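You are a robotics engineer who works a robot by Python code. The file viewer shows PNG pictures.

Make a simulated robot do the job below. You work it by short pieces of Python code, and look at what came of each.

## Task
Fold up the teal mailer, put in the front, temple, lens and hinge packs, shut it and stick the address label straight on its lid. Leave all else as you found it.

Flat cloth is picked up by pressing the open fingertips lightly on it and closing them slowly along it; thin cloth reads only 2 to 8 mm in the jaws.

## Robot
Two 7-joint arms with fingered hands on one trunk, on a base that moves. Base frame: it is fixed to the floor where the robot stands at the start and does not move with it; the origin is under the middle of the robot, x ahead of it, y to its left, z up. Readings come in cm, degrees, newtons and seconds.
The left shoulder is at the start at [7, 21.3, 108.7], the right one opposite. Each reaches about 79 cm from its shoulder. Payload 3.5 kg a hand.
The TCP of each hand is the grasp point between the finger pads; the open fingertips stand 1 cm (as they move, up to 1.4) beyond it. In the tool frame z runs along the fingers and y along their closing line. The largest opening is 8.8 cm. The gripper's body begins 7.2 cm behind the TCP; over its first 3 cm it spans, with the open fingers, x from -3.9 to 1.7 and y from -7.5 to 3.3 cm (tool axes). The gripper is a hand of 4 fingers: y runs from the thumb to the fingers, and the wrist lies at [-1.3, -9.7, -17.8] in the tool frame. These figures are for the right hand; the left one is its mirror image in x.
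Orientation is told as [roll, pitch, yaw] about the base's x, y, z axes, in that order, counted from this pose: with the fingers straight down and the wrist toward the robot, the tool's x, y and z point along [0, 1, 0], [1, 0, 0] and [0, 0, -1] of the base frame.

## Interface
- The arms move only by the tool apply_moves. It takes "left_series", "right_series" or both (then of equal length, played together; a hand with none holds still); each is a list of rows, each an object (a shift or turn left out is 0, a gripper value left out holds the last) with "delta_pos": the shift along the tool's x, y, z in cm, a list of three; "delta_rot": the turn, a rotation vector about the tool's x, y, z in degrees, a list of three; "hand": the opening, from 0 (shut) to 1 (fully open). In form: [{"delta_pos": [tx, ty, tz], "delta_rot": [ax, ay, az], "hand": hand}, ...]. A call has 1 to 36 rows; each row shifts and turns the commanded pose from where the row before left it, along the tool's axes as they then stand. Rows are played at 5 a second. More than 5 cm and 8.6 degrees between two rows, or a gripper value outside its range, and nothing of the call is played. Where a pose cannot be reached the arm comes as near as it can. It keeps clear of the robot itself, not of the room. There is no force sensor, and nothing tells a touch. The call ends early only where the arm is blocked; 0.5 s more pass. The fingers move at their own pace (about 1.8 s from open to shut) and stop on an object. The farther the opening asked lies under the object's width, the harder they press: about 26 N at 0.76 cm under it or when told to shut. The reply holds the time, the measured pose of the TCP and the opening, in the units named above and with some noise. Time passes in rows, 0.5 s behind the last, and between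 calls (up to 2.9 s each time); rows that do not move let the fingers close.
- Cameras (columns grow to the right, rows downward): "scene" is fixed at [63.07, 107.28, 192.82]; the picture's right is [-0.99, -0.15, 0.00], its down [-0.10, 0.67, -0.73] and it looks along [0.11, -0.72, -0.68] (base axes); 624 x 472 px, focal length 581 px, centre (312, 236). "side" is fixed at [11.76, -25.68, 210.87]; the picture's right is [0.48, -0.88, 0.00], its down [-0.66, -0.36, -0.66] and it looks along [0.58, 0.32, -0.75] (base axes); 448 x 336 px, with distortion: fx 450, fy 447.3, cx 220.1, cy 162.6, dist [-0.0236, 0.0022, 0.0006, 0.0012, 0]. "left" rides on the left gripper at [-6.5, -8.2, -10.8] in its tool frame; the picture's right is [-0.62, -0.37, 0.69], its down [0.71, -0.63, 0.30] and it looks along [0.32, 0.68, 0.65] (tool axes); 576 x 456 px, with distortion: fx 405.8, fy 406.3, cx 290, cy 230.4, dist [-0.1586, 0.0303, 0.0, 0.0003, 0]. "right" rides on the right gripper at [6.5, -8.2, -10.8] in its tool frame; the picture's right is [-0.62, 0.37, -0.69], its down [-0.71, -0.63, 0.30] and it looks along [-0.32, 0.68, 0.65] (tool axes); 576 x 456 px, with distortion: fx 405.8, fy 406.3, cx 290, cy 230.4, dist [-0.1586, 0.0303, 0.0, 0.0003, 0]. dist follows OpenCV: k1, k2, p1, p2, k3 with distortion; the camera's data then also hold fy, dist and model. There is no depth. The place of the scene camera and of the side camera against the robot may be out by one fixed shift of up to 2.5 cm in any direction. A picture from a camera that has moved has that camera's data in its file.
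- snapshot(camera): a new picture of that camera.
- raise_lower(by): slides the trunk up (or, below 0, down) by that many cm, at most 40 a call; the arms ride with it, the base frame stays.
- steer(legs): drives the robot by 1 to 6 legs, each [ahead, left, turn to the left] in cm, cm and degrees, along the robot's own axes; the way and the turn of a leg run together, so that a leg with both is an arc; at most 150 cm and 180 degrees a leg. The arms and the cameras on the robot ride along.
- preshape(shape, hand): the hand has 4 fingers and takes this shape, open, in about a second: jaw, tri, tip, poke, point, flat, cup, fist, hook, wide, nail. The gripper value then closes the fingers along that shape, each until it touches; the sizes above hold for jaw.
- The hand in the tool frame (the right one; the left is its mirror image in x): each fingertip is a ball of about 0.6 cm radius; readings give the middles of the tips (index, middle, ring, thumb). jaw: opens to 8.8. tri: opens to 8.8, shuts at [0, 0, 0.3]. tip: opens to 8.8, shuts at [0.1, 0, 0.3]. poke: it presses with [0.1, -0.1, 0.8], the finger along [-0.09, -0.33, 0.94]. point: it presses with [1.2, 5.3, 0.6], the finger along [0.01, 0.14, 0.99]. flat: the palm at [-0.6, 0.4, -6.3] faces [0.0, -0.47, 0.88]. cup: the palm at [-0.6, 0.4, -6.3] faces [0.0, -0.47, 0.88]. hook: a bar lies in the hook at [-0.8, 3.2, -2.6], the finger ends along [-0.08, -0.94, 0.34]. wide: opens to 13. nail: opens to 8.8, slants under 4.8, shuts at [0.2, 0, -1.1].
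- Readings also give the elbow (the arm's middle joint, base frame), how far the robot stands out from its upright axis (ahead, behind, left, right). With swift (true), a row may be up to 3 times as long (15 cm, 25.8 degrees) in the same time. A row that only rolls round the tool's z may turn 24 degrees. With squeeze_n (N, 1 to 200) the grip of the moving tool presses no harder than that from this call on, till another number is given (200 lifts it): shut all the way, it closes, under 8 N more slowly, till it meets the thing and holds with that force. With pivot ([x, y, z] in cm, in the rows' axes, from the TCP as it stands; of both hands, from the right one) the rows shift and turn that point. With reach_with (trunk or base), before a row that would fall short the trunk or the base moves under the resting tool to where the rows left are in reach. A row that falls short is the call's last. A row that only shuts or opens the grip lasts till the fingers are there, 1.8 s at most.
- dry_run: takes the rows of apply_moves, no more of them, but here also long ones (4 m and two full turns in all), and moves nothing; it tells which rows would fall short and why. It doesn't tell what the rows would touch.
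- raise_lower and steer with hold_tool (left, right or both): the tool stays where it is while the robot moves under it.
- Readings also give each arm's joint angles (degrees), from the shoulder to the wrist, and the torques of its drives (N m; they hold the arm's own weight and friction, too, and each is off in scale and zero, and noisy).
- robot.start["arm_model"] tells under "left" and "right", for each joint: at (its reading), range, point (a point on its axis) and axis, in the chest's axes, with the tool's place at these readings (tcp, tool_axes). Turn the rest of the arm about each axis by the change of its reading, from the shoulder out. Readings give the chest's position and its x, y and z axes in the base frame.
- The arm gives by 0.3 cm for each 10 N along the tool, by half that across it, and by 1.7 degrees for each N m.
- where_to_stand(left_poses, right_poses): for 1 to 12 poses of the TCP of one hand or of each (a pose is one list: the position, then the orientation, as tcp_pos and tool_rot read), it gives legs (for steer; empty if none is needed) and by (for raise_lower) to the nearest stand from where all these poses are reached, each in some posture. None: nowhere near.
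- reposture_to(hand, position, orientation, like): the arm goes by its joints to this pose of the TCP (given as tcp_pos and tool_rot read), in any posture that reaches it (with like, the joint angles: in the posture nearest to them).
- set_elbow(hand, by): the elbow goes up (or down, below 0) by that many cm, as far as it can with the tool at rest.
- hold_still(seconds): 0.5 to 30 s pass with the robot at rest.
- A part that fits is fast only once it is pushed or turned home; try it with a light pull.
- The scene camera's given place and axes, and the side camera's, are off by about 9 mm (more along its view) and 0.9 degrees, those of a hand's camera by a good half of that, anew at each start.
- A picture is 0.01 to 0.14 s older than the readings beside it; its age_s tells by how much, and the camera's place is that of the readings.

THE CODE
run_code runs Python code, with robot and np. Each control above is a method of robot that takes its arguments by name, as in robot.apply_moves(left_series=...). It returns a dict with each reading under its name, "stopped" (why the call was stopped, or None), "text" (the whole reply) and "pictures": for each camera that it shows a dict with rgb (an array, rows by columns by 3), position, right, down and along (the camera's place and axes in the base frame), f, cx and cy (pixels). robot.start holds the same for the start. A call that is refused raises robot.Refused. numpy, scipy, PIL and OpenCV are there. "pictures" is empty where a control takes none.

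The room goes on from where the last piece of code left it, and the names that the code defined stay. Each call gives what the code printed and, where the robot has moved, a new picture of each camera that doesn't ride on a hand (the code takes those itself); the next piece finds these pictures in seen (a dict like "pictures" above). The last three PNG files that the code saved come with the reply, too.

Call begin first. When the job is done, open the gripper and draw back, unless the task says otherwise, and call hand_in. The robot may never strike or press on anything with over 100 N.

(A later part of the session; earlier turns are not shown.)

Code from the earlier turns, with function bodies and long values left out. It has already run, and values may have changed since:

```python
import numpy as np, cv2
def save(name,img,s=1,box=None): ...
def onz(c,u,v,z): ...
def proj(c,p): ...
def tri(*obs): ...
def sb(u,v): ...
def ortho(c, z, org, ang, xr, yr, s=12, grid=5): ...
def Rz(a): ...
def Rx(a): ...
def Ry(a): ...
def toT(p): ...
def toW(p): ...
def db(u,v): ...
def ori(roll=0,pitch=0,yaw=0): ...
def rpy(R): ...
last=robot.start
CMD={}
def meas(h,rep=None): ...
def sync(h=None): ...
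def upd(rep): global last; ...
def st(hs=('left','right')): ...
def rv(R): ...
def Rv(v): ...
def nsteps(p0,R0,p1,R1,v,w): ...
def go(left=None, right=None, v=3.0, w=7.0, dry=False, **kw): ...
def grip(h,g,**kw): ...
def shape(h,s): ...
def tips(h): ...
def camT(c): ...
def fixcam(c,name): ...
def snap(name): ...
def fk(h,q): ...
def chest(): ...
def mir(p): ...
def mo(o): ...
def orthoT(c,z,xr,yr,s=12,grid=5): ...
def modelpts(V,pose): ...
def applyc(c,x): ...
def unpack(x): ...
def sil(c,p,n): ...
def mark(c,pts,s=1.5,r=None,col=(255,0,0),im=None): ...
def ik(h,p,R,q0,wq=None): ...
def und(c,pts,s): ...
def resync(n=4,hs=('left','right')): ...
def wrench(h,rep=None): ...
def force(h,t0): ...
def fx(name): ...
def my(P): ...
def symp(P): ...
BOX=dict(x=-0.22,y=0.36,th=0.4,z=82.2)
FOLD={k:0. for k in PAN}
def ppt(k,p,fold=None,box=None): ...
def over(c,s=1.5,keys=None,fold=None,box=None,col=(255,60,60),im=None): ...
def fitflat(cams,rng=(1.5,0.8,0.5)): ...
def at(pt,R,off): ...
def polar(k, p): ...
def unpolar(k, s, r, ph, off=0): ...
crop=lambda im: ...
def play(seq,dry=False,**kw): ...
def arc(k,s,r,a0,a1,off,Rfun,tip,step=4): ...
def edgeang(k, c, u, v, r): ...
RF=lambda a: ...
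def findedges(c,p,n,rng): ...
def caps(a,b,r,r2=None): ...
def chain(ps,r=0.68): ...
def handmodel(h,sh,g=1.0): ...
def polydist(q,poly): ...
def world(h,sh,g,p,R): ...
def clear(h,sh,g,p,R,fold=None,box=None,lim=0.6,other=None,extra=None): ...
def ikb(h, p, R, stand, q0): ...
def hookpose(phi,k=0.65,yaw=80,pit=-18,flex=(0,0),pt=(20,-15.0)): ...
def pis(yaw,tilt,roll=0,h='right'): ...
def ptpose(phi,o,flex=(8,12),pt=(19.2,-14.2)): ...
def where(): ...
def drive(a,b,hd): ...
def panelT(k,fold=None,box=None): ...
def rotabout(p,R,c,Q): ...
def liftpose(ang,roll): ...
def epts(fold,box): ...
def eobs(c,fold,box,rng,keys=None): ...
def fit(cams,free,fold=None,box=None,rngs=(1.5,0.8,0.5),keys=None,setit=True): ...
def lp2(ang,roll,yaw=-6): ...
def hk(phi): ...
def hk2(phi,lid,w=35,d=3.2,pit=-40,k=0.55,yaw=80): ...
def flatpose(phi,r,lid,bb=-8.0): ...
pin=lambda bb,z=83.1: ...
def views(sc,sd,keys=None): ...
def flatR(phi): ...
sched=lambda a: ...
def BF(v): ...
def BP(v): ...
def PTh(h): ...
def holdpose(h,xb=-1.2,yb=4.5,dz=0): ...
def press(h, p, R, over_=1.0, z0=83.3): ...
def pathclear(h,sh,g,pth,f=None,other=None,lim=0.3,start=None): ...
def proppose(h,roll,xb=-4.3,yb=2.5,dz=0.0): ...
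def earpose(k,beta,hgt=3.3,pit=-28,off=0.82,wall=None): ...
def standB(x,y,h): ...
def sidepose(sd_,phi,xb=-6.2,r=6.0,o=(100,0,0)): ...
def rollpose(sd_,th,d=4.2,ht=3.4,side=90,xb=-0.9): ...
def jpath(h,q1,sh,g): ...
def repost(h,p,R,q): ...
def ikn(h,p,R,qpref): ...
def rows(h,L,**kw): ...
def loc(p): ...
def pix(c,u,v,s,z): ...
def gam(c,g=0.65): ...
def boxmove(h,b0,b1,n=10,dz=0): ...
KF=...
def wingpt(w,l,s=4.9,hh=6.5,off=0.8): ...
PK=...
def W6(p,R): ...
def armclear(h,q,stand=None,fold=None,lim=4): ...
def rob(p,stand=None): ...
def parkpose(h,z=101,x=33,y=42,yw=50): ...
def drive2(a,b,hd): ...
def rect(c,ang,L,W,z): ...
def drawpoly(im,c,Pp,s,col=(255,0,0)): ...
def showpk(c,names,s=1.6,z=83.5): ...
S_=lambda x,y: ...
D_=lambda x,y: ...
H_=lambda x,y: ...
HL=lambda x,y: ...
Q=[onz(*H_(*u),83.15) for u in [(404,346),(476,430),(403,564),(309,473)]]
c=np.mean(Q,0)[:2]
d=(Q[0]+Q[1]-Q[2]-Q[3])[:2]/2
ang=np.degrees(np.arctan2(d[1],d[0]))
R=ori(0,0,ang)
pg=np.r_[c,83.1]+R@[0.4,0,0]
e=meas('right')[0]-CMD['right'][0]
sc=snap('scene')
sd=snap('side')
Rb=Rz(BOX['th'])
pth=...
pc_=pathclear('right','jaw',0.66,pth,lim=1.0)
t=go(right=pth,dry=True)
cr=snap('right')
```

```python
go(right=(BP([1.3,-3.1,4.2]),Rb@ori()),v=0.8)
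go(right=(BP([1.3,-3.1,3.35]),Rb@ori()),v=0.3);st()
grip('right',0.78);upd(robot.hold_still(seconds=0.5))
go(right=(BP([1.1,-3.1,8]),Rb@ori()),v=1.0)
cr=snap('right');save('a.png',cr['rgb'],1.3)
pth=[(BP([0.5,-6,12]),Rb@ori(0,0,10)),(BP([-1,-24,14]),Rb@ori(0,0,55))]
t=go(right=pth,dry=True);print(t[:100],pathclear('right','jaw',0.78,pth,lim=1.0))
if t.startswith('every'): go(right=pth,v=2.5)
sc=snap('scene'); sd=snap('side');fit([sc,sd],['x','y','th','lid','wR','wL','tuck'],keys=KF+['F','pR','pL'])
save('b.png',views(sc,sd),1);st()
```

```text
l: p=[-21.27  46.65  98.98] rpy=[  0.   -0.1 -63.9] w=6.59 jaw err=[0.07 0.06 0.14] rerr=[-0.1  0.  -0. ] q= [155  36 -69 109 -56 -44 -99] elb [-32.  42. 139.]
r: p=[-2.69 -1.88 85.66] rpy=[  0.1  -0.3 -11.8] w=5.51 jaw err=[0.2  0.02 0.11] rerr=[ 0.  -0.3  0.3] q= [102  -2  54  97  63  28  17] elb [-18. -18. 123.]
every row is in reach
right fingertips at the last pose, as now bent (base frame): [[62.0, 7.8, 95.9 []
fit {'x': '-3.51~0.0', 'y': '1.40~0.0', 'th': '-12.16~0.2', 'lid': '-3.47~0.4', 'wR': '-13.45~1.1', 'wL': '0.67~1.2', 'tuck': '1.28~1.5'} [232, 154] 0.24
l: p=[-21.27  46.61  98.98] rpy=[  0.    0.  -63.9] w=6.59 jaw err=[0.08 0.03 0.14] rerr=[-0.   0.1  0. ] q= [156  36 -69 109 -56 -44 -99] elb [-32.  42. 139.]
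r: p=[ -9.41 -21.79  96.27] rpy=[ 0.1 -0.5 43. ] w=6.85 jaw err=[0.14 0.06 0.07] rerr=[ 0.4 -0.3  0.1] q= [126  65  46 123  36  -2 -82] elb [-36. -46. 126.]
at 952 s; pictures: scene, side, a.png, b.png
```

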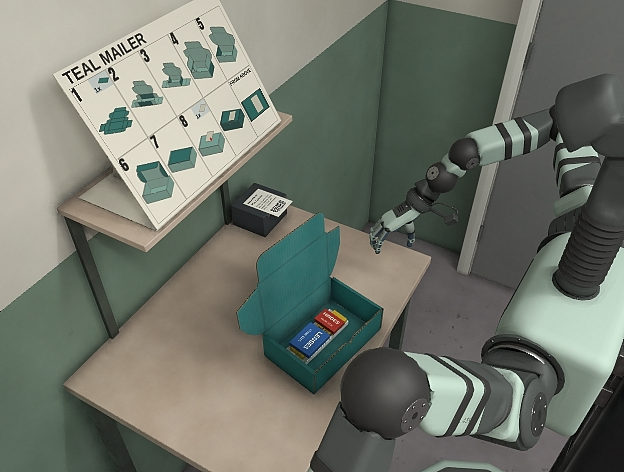

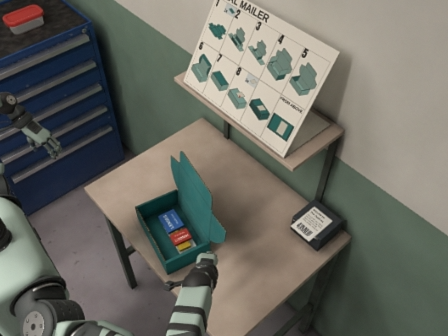

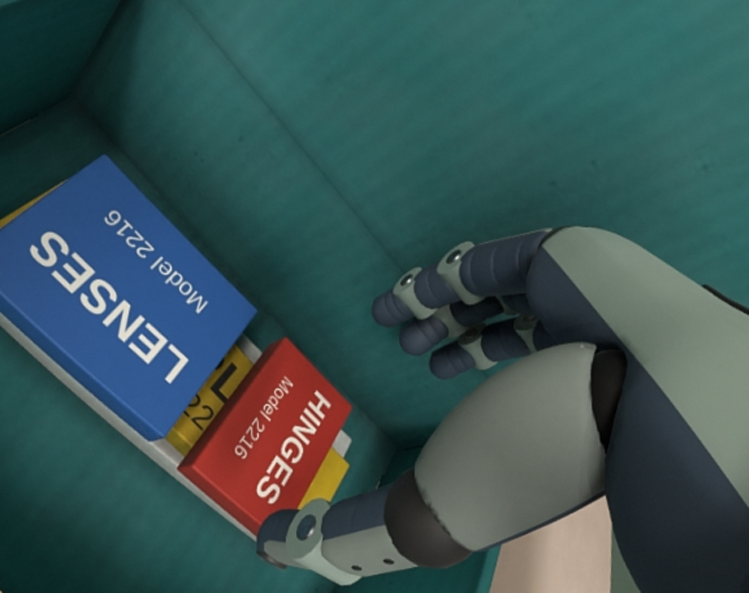

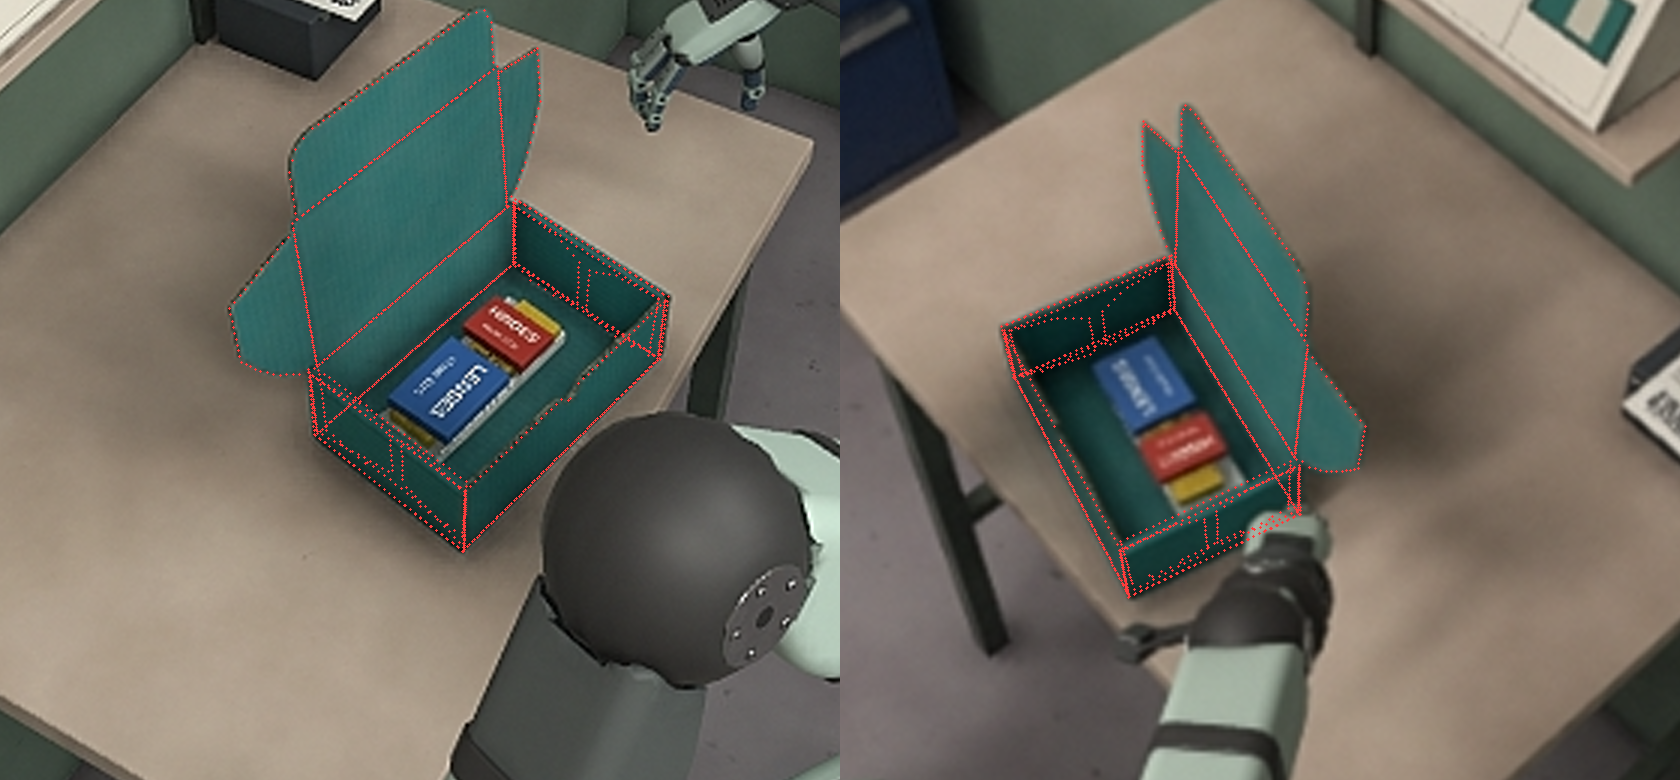

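```python
FOLD.update(tuck=0,wL=0.5,wR=-13.5,lid=-3.3)
def stackclear(h,sh,g,p,R):
    out=[]
    for n,S in world(h,sh,g,np.array(p,float),R).items():
        Lc=(S[:,:3]-BP([0,0,0]))@Rz(BOX['th']);d=(np.linalg.norm(Lc-np.clip(Lc,[-1.5,-7.7,0],[4.5,7.7,3.6]),axis=1)-S[:,3]).min()
        if d<1: out.append(f'{n}/stack:{d:.1f}')
    return ' '.join(out)
for xb,roll in [(-4.6,8),(-4.9,4),(-5.0,0)]:
    ph_,Rh_=proppose('left',roll,xb=xb,yb=3.0);p=np.r_[ph_[:2],83.3]
    print(xb,roll,clear('left','jaw',0.8,p,Rh_,lim=1.0),'|',stackclear('left','jaw',0.8,p,Rh_))
def tuckpose(th,lid,r=4.8,y=-6.5,psi=40,back=0,under=0):
    f={**FOLD,'tuck':th,'lid':lid};Rk,tk=panelT('tuck',f);Ru=panelT('tuck',{**f,'tuck':th-under})[0]
    yt=-Ru[:,2];zt=np.cos(np.radians(psi))*Ru[:,1]-np.sin(np.radians(psi))*Ru[:,0];R=np.c_[np.cross(yt,zt),yt,zt]
    return ppt('tuck',[29.4+r,y,0],f)-(0.3+back)*zt,R,f
ph_,Rh_=proppose('left',6,xb=-4.8,yb=3.0);oth=('left','jaw',0.8,np.r_[ph_[:2],83.3],Rh_)
for psi in (25,45):
    q=np.array(last['right_joint angles'])
    for th,lid,bk in [(0,-3.3,5),(0,-3.3,0),(25,5,0),(50,5,0),(75,3,0),(100,0,0)]:
        p,R,f=tuckpose(th,lid,psi=psi,back=bk);q,e=ikn('right',p,R,q)
        print(psi,th,p.round(1),np.round(rpy(R)),q.round(),round(e,2),clear('right','jaw',0.03 if not bk else 0.5,p,R,f,other=oth,lim=1.2),armclear('right',q,fold=f))
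```

```text
-4.6 8 index/base:0.1 index/table:0.2 middle/base:0.2 thumb/base:0.2 middle/table:0.3 thenar/F:0.3 thumb/table:0.3 palm/F:0.4 index/F:0.6 ring/base:0.7 ring/table:0.8 | ring/stack:-0.0
-4.9 4 index/base:0.1 middle/base:0.1 index/table:0.2 thumb/base:0.2 middle/table:0.3 thumb/table:0.3 ring/base:0.5 thenar/F:0.5 palm/F:0.6 index/F:0.7 ring/table:0.7 | ring/stack:0.2
-5.0 0 middle/base:0.0 index/base:0.1 middle/table:0.2 thumb/base:0.2 index/table:0.3 ring/base:0.3 thumb/table:0.3 ring/table:0.5 thenar/F:0.8 index/F:1.0 | ring/stack:0.1
25 0 [  3.5 -11.7 111.1] [ 65.   5. -12.] [111.  58.  67. 110.  15.   3.  -1.] 0.01  (array([-31., -44., 124.]), '')
25 0 [  4.3  -7.2 108.9] [ 65.   5. -12.] [107.  50.  67. 109.  12.   9.  -0.] 0.0 index/tuck:-0.1 middle/tuck:-0.1 ring/tuck:-0.1 thumb/tuck:0.0 (array([-28., -42., 124.]), '')
25 25 [ -0.5  -6.2 108.4] [ 65. -28. -12.] [ 90.  56.  64. 123. -28.  25. -52.] 0.02 index/tuck:-0.1 middle/tuck:-0.1 ring/tuck:-0.1 thumb/tuck:0.0 (array([-30., -43., 118.]), '')
25 50 [ -2.1  -5.8 107. ] [ 65. -53. -12.] [ 75.  51.  63. 118. -56.  10. -86.] 0.01 index/tuck:-0.1 middle/tuck:-0.1 ring/tuck:-0.1 thumb/tuck:0.0 (array([-29., -42., 112.]), '')
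25 75 [ -2.4  -5.8 105.3] [ 65. -76. -12.] [  67.   43.   62.  103.  -70.   -9. -100.] 0.0 index/tuck:-0.1 middle/tuck:-0.1 ring/tuck:-0.1 thumb/tuck:0.0 (array([-28., -39., 108.]), '')
25 100 [ -1.7  -5.9 103.4] [-115.  -82.  168.] [  59.   34.   68.   79.  -81.  -27. -101.] 0.01 index/tuck:-0.1 middle/tuck:-0.1 ring/tuck:-0.1 thumb/tuck:0.0 (array([-26., -35., 104.]), '')
45 0 [  3.8 -10.7 112.6] [ 45.   5. -12.] [121.  46.  69. 104.  38.  -1.  -0.] 0.01  (array([-29., -40., 130.]), '')
45 0 [  4.3  -7.1 109. ] [ 45.   5. -12.] [116.  41.  68. 105.  34.   6.   2.] 0.0 index/tuck:-0.1 middle/tuck:-0.1 ring/tuck:-0.1 thumb/tuck:0.0 (array([-26., -38., 129.]), '')
45 25 [ -0.5  -6.1 108.5] [ 45. -28. -12.] [106.  51.  62. 130.  -2.  47. -40.] 0.03 index/tuck:-0.1 middle/tuck:-0.1 ring/tuck:-0.1 thumb/tuck:0.0 (array([-29., -42., 123.]), '')
45 50 [ -2.1  -5.8 107.1] [ 45. -53. -12.] [  74.   47.   65.  128.  -63.   35. -113.] 0.03 index/tuck:-0.1 middle/tuck:-0.1 ring/tuck:-0.1 thumb/tuck:0.0 (array([-28., -40., 112.]), '')
45 75 [ -2.5  -5.7 105.3] [ 45. -76. -12.] [  63.   40.   62.  114.  -79.    9. -127.] 0.01 index/tuck:-0.1 middle/tuck:-0.1 ring/tuck:-0.1 thumb/tuck:0.0 (array([-27., -38., 107.]), '')
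45 100 [ -1.8  -5.8 103.4] [-135.  -82.  168.] [  51.   34.   74.   91.  -81.  -16. -127.] 0.01 index/tuck:-0.1 middle/tuck:-0.1 ring/tuck:-0.1 thumb/tuck:0.0 cam/iR:1.0 cam/pR:1.0 cam/F:1.1 cam/sR:1.1 (array([-28., -35., 102.]), '')
at 952 s; pictures: none, as the robot has not moved
```

```python
def strippose(h,yb=3.0,xb=-5.0):
    sg=1 if h=='left' else -1
    return BP([xb,sg*yb,0]),Rz(BOX['th'])@Ry(-3)@ori(0,0,-sg*91)
ph_,Rh_=strippose('left');p=np.r_[ph_[:2],83.3]
print(clear('left','jaw',0.8,p,Rh_,lim=0.8),'|',stackclear('left','jaw',0.8,p,Rh_))
pth=[(BP([-8,20,15]),Rh_,0.8),(np.r_[ph_[:2],94],Rh_,0.8),(np.r_[ph_[:2],88],Rh_,0.8)]
t=go(left=pth,dry=True);print(t[:60]);go(left=pth,v=2.5)
e=meas('left')[0]-CMD['left'][0];print(e,loc(meas('left')[0]))
press('left',ph_-e*[1,1,0],Rh_,over_=1.3);print(loc(meas('left')[0]))
oth=('left','jaw',0.8,*meas('left'))
p5,R5,_=tuckpose(0,-3.3,psi=25,back=6)
pr,Rr=CMD['right']
pth=[(np.array([-6,-24,106.]),Rr@Rv(rv(Rr.T@R5)*0.6),0.5),(p5+BF([-1,-4,1]),R5,0.5),(p5,R5,0.5)]
seq=[tuckpose(th,lid,psi=25)[:2] for th,lid in [(0,-3.3),(10,2),(25,5),(50,5),(75,3),(100,0)]]
print(pathclear('right','jaw',0.5,pth,other=oth,lim=1.2));t=go(right=pth+seq,dry=True);print(t[:300])
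cl=snap('left');save('a.png',gam(cl)['rgb'],1.3)
```

```text
index/base:0.1 middle/base:0.1 index/table:0.2 middle/table:0.2 thumb/base:0.2 thumb/table:0.3 index/F:0.5 ring/base:0.5 palm/F:0.6 ring/table:0.6 thenar/F:0.6 | ring/stack:0.4
every row is in reach
left fingertips at the last pose, as n
[ 0.12 -0.14  0.04] [-4.85  2.89  5.84]
[-5.09  2.86  1.04]
[]
every row is in reach
right fingertips at the last pose, as now bent (base frame): [[70.9, 19.1, 107.4], [71.6, 17.8, 107.5], [72.1, 16.6, 107.8], [72.1, 17.9, 99.4]]
at 960 s; pictures: scene, side, a.png
```

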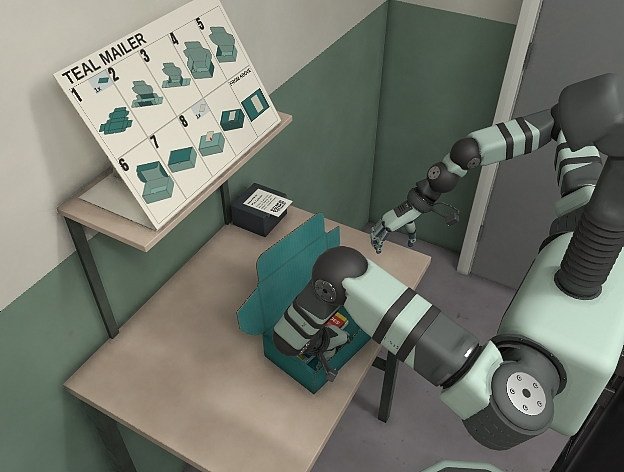

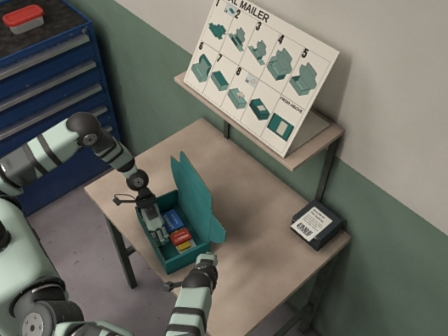

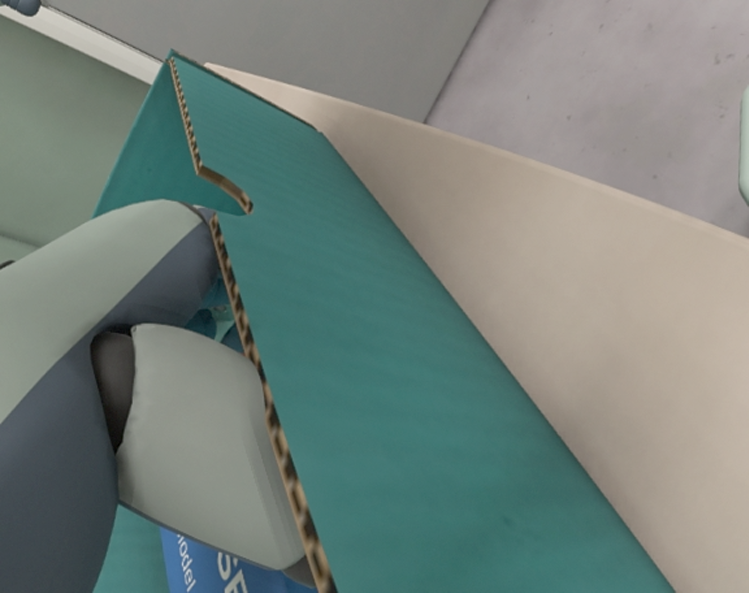

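```python
go(right=pth,v=2.5)
cr=snap('right');sc=snap('scene'); sd=snap('side');fit([sc,sd],['x','y','th','lid'],keys=KF+['F','pR','pL'])
save('a.png',over(cr,1.5,['tuck','lid','wR']),1)
p0,R0,_=tuckpose(0,FOLD['lid'],psi=25)
go(right=(p0,R0),v=1.2);st()
cr=snap('right');save('b.png',over(cr,1.5,['tuck','lid','wR']),1)
```

```text
fit {'x': '-3.50~0.0', 'y': '1.42~0.0', 'th': '-12.18~0.2', 'lid': '-3.06~0.2'} [154, 124] 0.28
l: p=[-7.76  5.18 83.19] rpy=[   3.3   -0.4 -103.2] w=7.0 jaw err=[ 0.13 -0.35  1.22] rerr=[-0.5 -0.2 -0. ] q= [110  -4  -3  94 -43 -13 -86] elb [-15.  19. 127.]
r: p=[  4.29  -7.26 108.8 ] rpy=[ 65.    4.4 -11.9] w=4.39 jaw err=[ 0.09 -0.1  -0.16] rerr=[-0.1 -0.3  0.3] q= [109  50  62 109   8  10   0] elb [-28. -41. 125.]
at 966 s; pictures: scene, side, a.png, b.png
```

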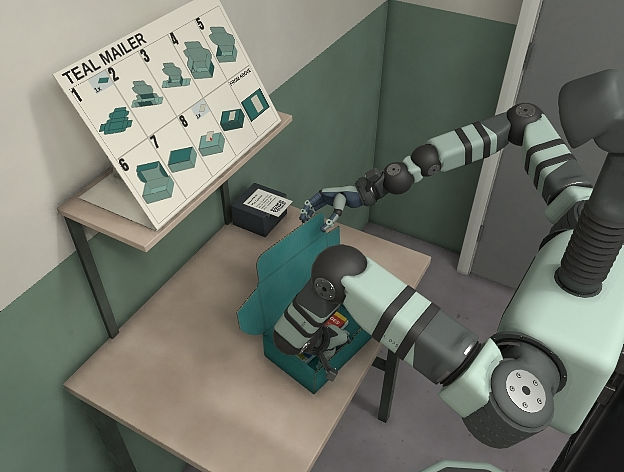

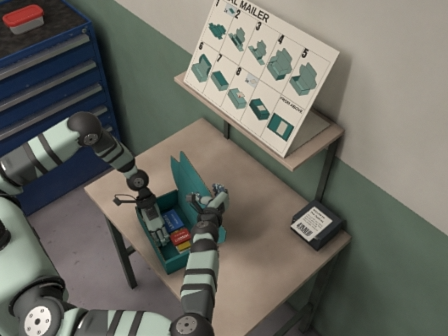

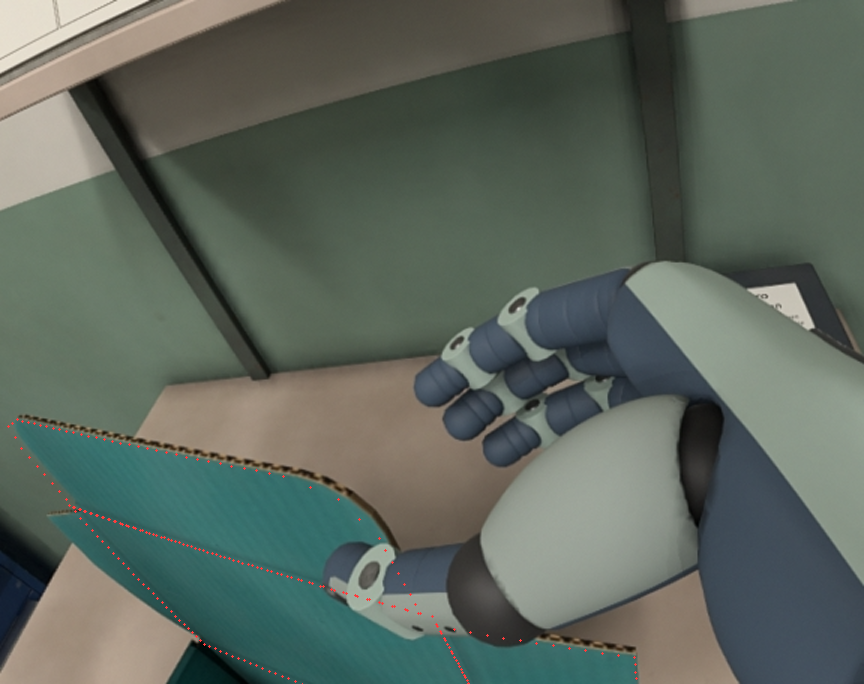

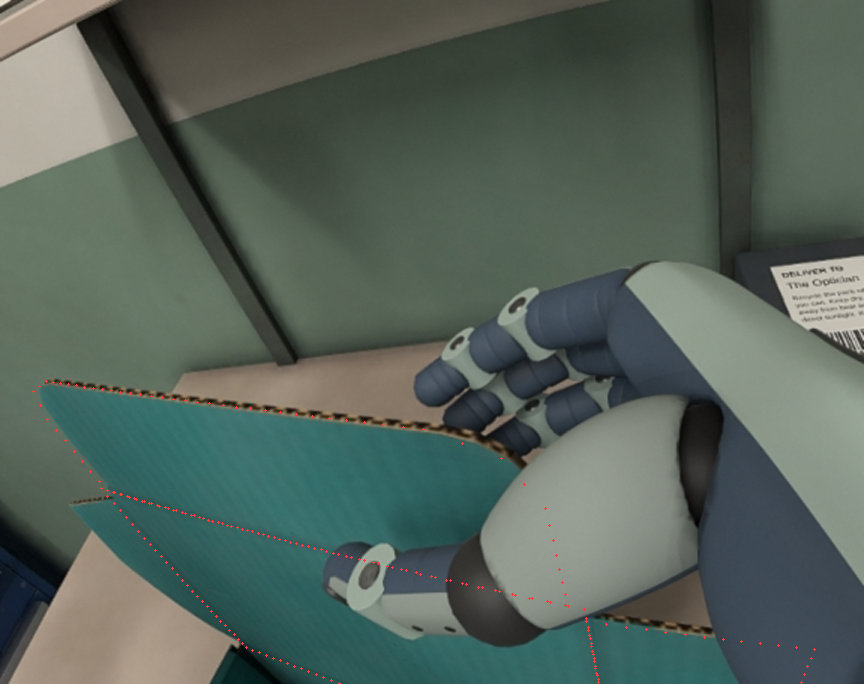

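```python
grip('right',0,squeeze_n=30);upd(robot.hold_still(seconds=0.5));st()
seq=[tuckpose(th,lid,psi=25)[:2] for th,lid in [(5,2),(12,5),(22,6),(33,6),(45,5)]]
go(right=seq,v=1.0,w=6);st()
cr=snap('right');sc=snap('scene'); sd=snap('side')
FOLD.update(tuck=45,lid=5)
save('a.png',over(cr,1.5,['tuck','lid','wR','wL']),1);save('b.png',views(sc,sd),1)
```

```text
l: p=[-7.75  5.16 83.2 ] rpy=[   3.3   -0.6 -102.9] w=6.71 jaw err=[ 0.14 -0.36  1.23] rerr=[-0.7 -0.1  0.3] q= [110  -4  -3  95 -43 -12 -86] elb [-15.  19. 127.]
r: p=[  4.31  -7.21 108.84] rpy=[ 65.    4.3 -11.9] w=0.03 jaw err=[ 0.11 -0.05 -0.12] rerr=[-0.1 -0.4  0.3] q= [109  50  62 109   8  10   0] elb [-28. -41. 125.]
l: p=[-7.8   5.17 83.19] rpy=[   3.4   -0.2 -103.1] w=6.72 jaw err=[ 0.09 -0.36  1.22] rerr=[-0.3 -0.3  0.1] q= [112  -4  -3  95 -43 -13 -85] elb [-15.  19. 127.]
r: p=[ -1.98  -6.05 108.04] rpy=[ 66.  -48.8 -12.7] w=0.03 jaw err=[-0.18 -0.18  0.69] rerr=[ 0.5 -0.6  0.2] q= [ 84  51  56 120 -55  16 -79] elb [-29. -42. 115.]
at 971 s; pictures: scene, side, a.png, b.png
```

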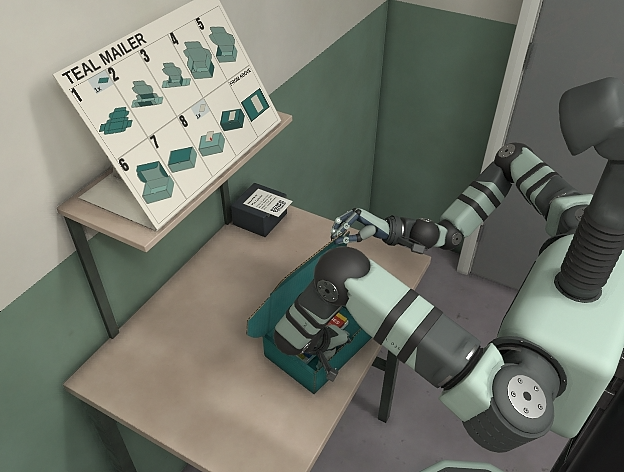

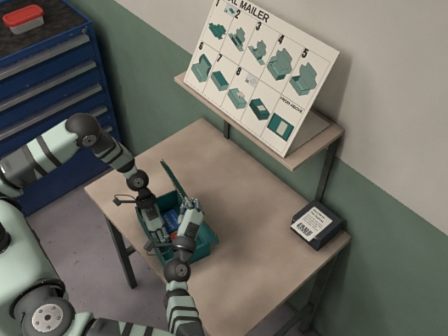

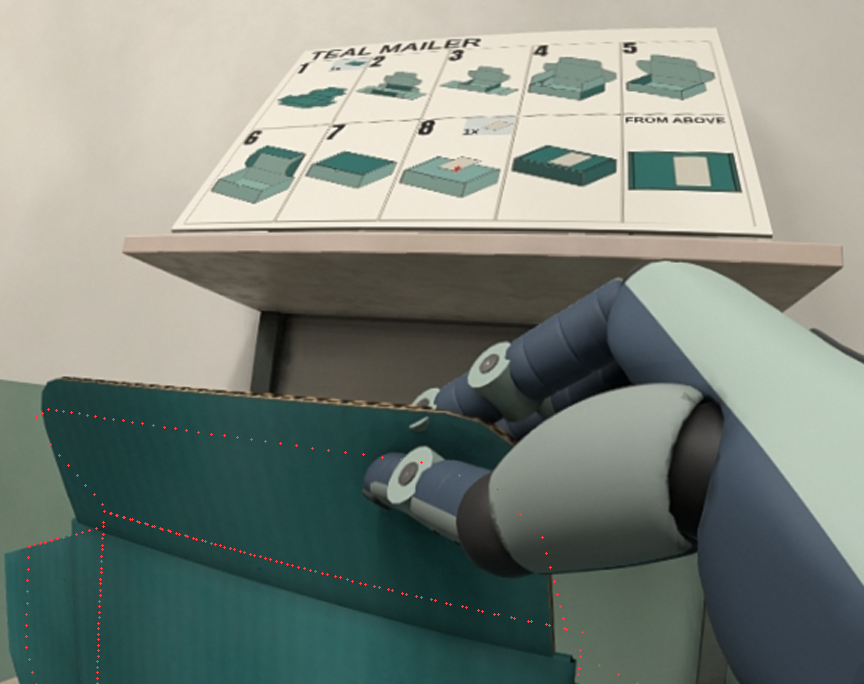

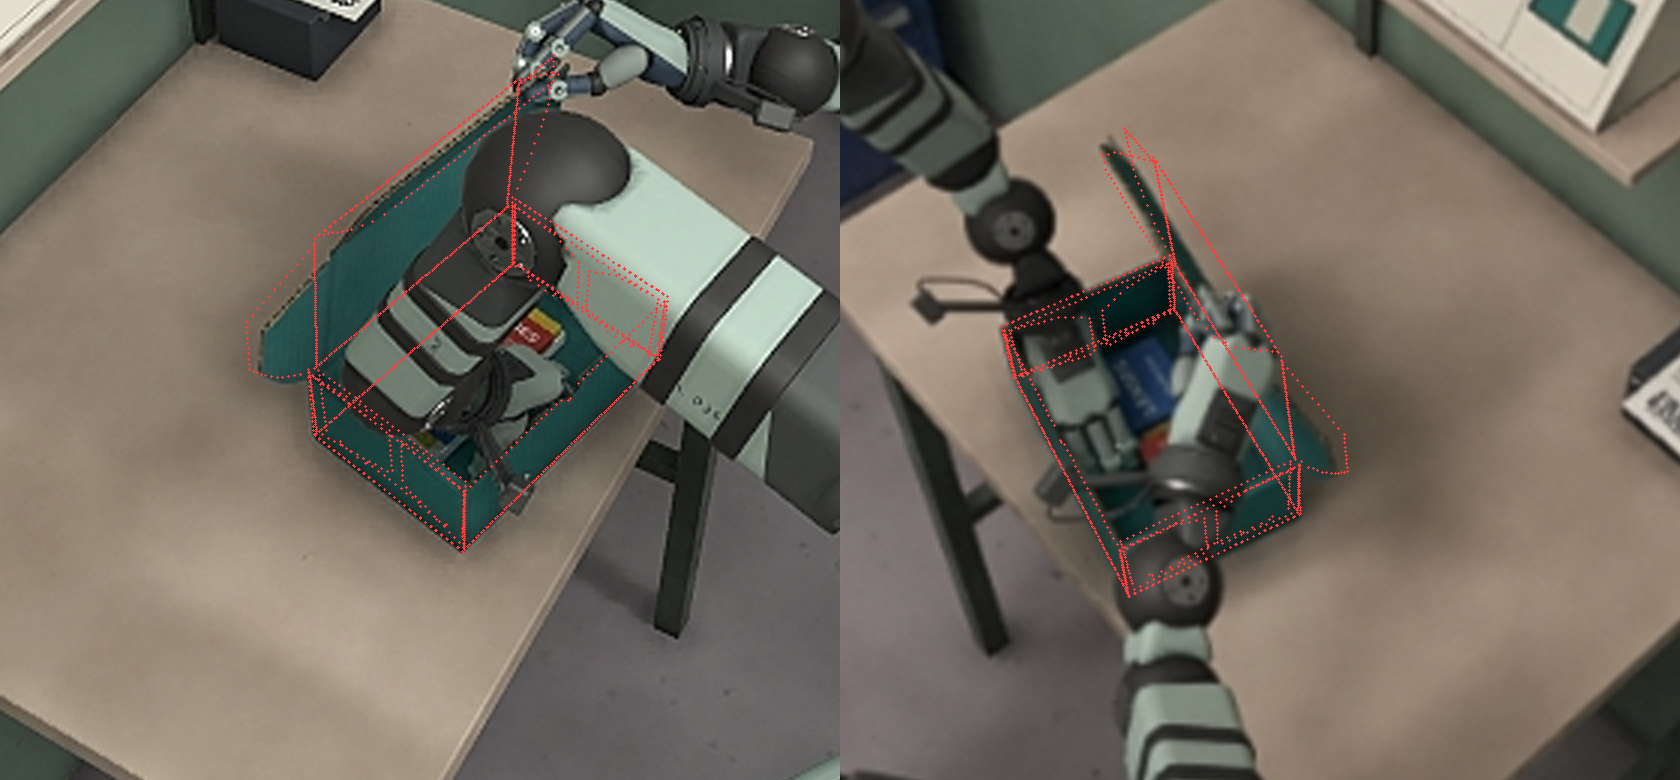

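```python
FOLD.update(tuck=10,lid=16)
fit([sc,sd,cr],['lid','tuck'],keys=['lid','tuck','wL','wR'],rngs=(4,2.5,1.5,0.8))
save('a.png',over(cr,1.5,['tuck','lid','wR','wL']),1);save('b.png',views(sc,sd),1)
Rk,tk=panelT('tuck');print([((t-tk)@Rk-[29.4,0,0]).round(2) for t in tips('right')])
print(np.array(last['right_fingertips']))
```

```text
fit {'lid': '11.87~0.2', 'tuck': '17.02~0.9'} [52, 65, 3] 0.35
[array([ 5.2 , -6.43, -0.56]), array([ 3.67, -7.27, -0.51]), array([ 2.67, -8.05, -0.65]), array([ 4.67, -6.68,  0.54])]
[[ 0.52  0.66  0.38]
 [-1.11  0.06  0.19]
 [-2.32 -0.18 -0.11]
 [ 0.33 -0.56  0.18]]
at 971 s; pictures: a.png, b.png
```

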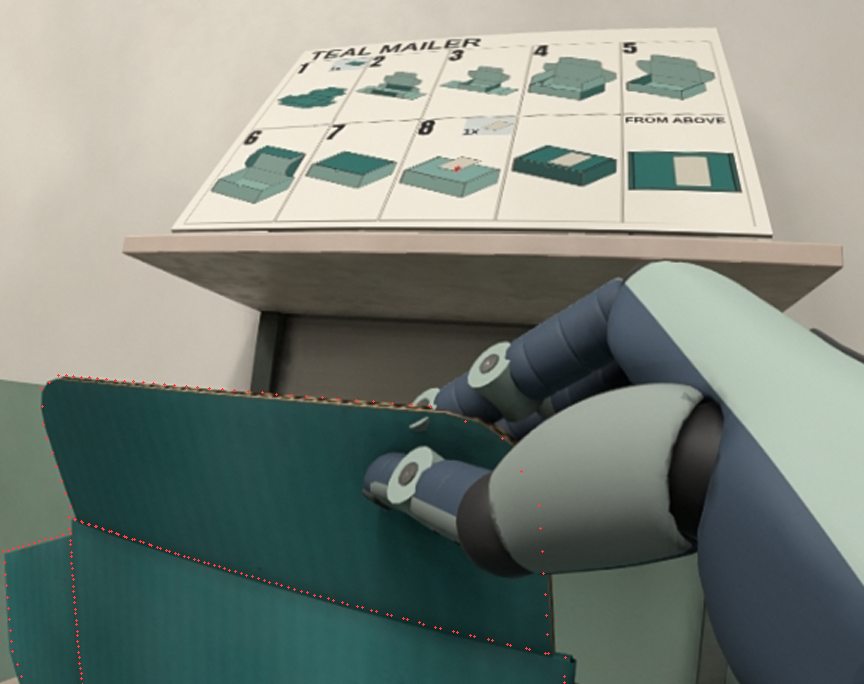

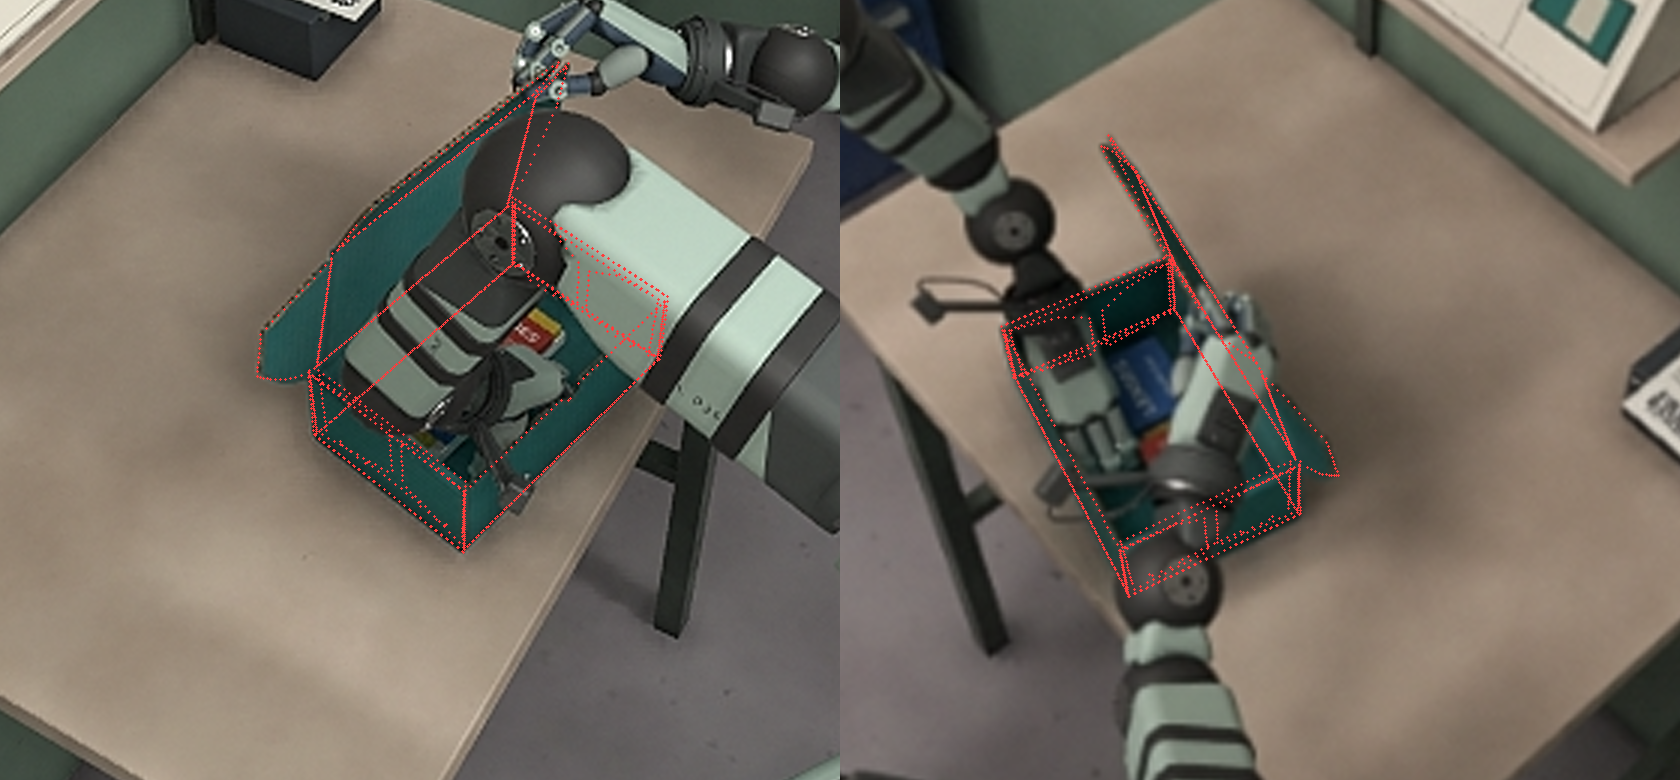

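```python
def tuckcmd(th,lid,od,r=4.7,under=0):
    p,R,f=tuckpose(th,lid,r=r,psi=25,under=under);H=ppt('B',[14.8,-6.5,0]);d=(H-p);d-=BF([0,1,0])*(d@BF([0,1,0]));d/=np.linalg.norm(d)
    return p+d*od,R
seq=[tuckcmd(35,8,0.95,under=-8),tuckcmd(48,5,0.95),tuckcmd(60,4,0.9)]
go(right=seq,v=0.5,w=5);st()
cr=snap('right');sc=snap('scene'); sd=snap('side')
FOLD.update(tuck=55,lid=5)
fit([sc,sd,cr],['lid','tuck'],keys=['lid','tuck','wL','wR'],rngs=(4,2.5,1.5,0.8))
save('a.png',over(cr,1.5,['tuck','lid','wR','wL']),1);save('b.png',views(sc,sd),1)
Rk,tk=panelT('tuck');print([((t-tk)@Rk-[29.4,0,0]).round(2) for t in tips('right')])
```

```text
l: p=[-7.78  5.16 83.19] rpy=[   3.4   -0.2 -103.1] w=6.73 jaw err=[ 0.11 -0.36  1.22] rerr=[-0.3 -0.3  0.1] q= [112  -4  -3  95 -43 -13 -85] elb [-15.  19. 127.]
r: p=[ -1.98  -6.02 106.18] rpy=[ 66.2 -63.7 -13.5] w=0.03 jaw err=[-0.09 -0.17  0.72] rerr=[ 0.2 -1.5 -0.3] q= [ 76  46  55 111 -68   4 -92] elb [-27. -40. 112.]
fit {'lid': '3.73~0.1', 'tuck': '59.31~1.2'} [72, 85, 1] 0.1
[array([ 4.93, -6.44, -0.33]), array([ 3.42, -7.24, -0.34]), array([ 2.53, -7.74, -0.3 ]), array([ 4.75, -6.67,  0.62])]
at 973 s; pictures: scene, side, a.png, b.png
```

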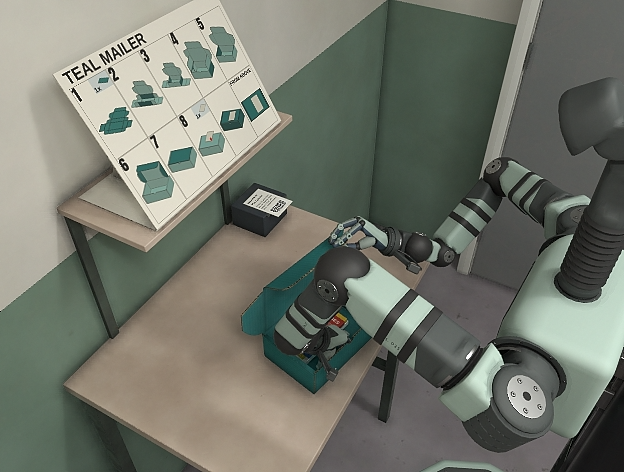

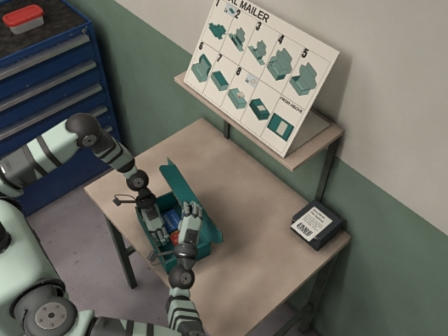

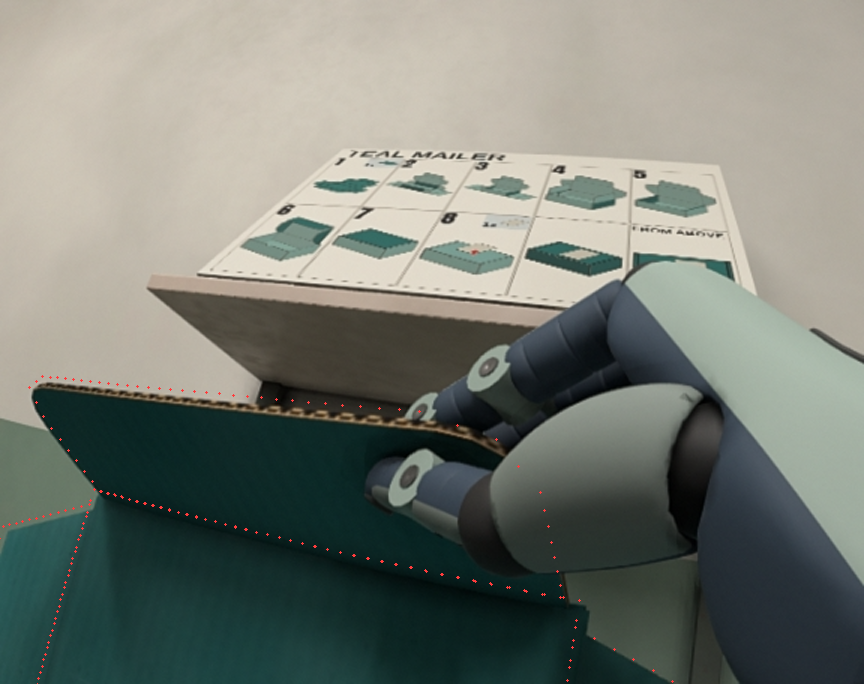

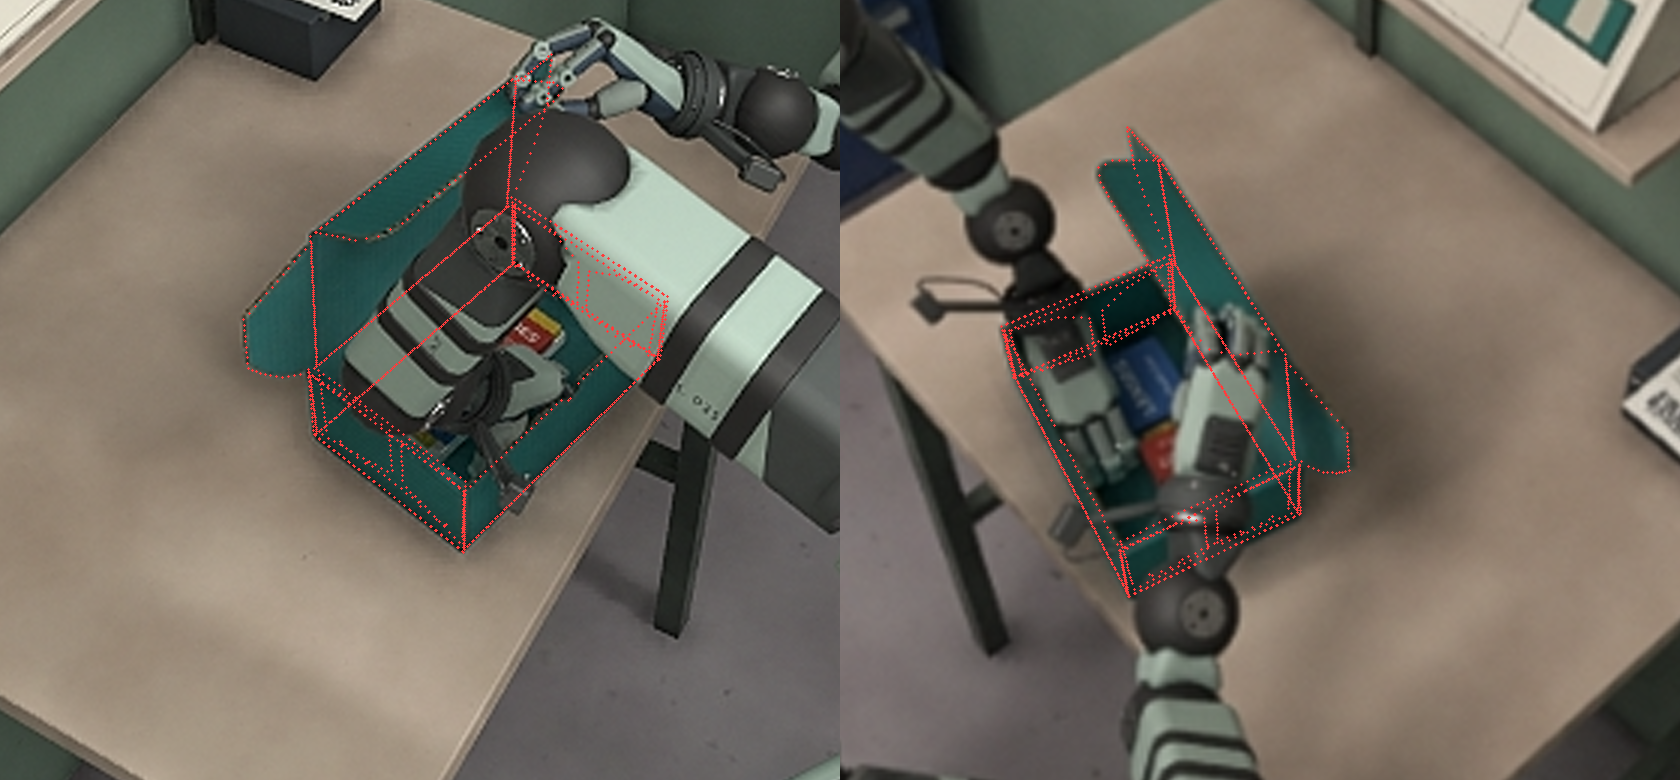

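```python
seq=[tuckcmd(75,2,0.8),tuckcmd(90,0,0.7,under=3),tuckcmd(100,-1,0.65,under=6),tuckcmd(80,-1,0.35),tuckcmd(60,-1,0.0)]
t=go(right=seq,dry=True);print(t[:60])
go(right=seq,v=1.2,w=7)
grip('right',0.5)
p,R=CMD['right'];pth=[(p-R[:,2]*6,R),(p-R[:,2]*9+BF([-2,-3,0]),R)]
t=go(right=pth,dry=True);print(t[:60])
go(right=pth if t.startswith('every') else pth[:1],v=2)
cr=snap('right');sc=snap('scene'); sd=snap('side')
FOLD.update(tuck=58,lid=0)
fit([sc,sd],['x','y','th','lid','tuck'],keys=KF+['pL','pR'],rngs=(4,2.5,1.5,0.8))
save('a.png',over(cr,1.5,['tuck','lid','wR','wL']),1);save('b.png',views(sc,sd),1);st()
```

```text
every row is in reach
right fingertips at the last pose, as 
every row is in reach
right fingertips at the last pose, as 
fit {'x': '-3.51~0.0', 'y': '1.44~0.0', 'th': '-12.17~0.2', 'lid': '-1.84~0.2', 'tuck': '58.50~1.0'} [162, 137] 0.16
l: p=[-7.76  5.15 83.18] rpy=[   3.2   -0.3 -103.1] w=6.73 jaw err=[ 0.13 -0.38  1.21] rerr=[-0.4 -0.1  0.1] q= [112  -4  -3  96 -44 -13 -85] elb [-16.  19. 127.]
r: p=[ -8.06 -16.01 108.76] rpy=[ 65.2 -57.6 -12.2] w=4.3 jaw err=[ 0.06 -0.09  0.02] rerr=[ 0.  -0.3  0.1] q= [ 73  76  65 127 -51  -7 -86] elb [-40. -48. 114.]
at 980 s; pictures: scene, side, a.png, b.png
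```

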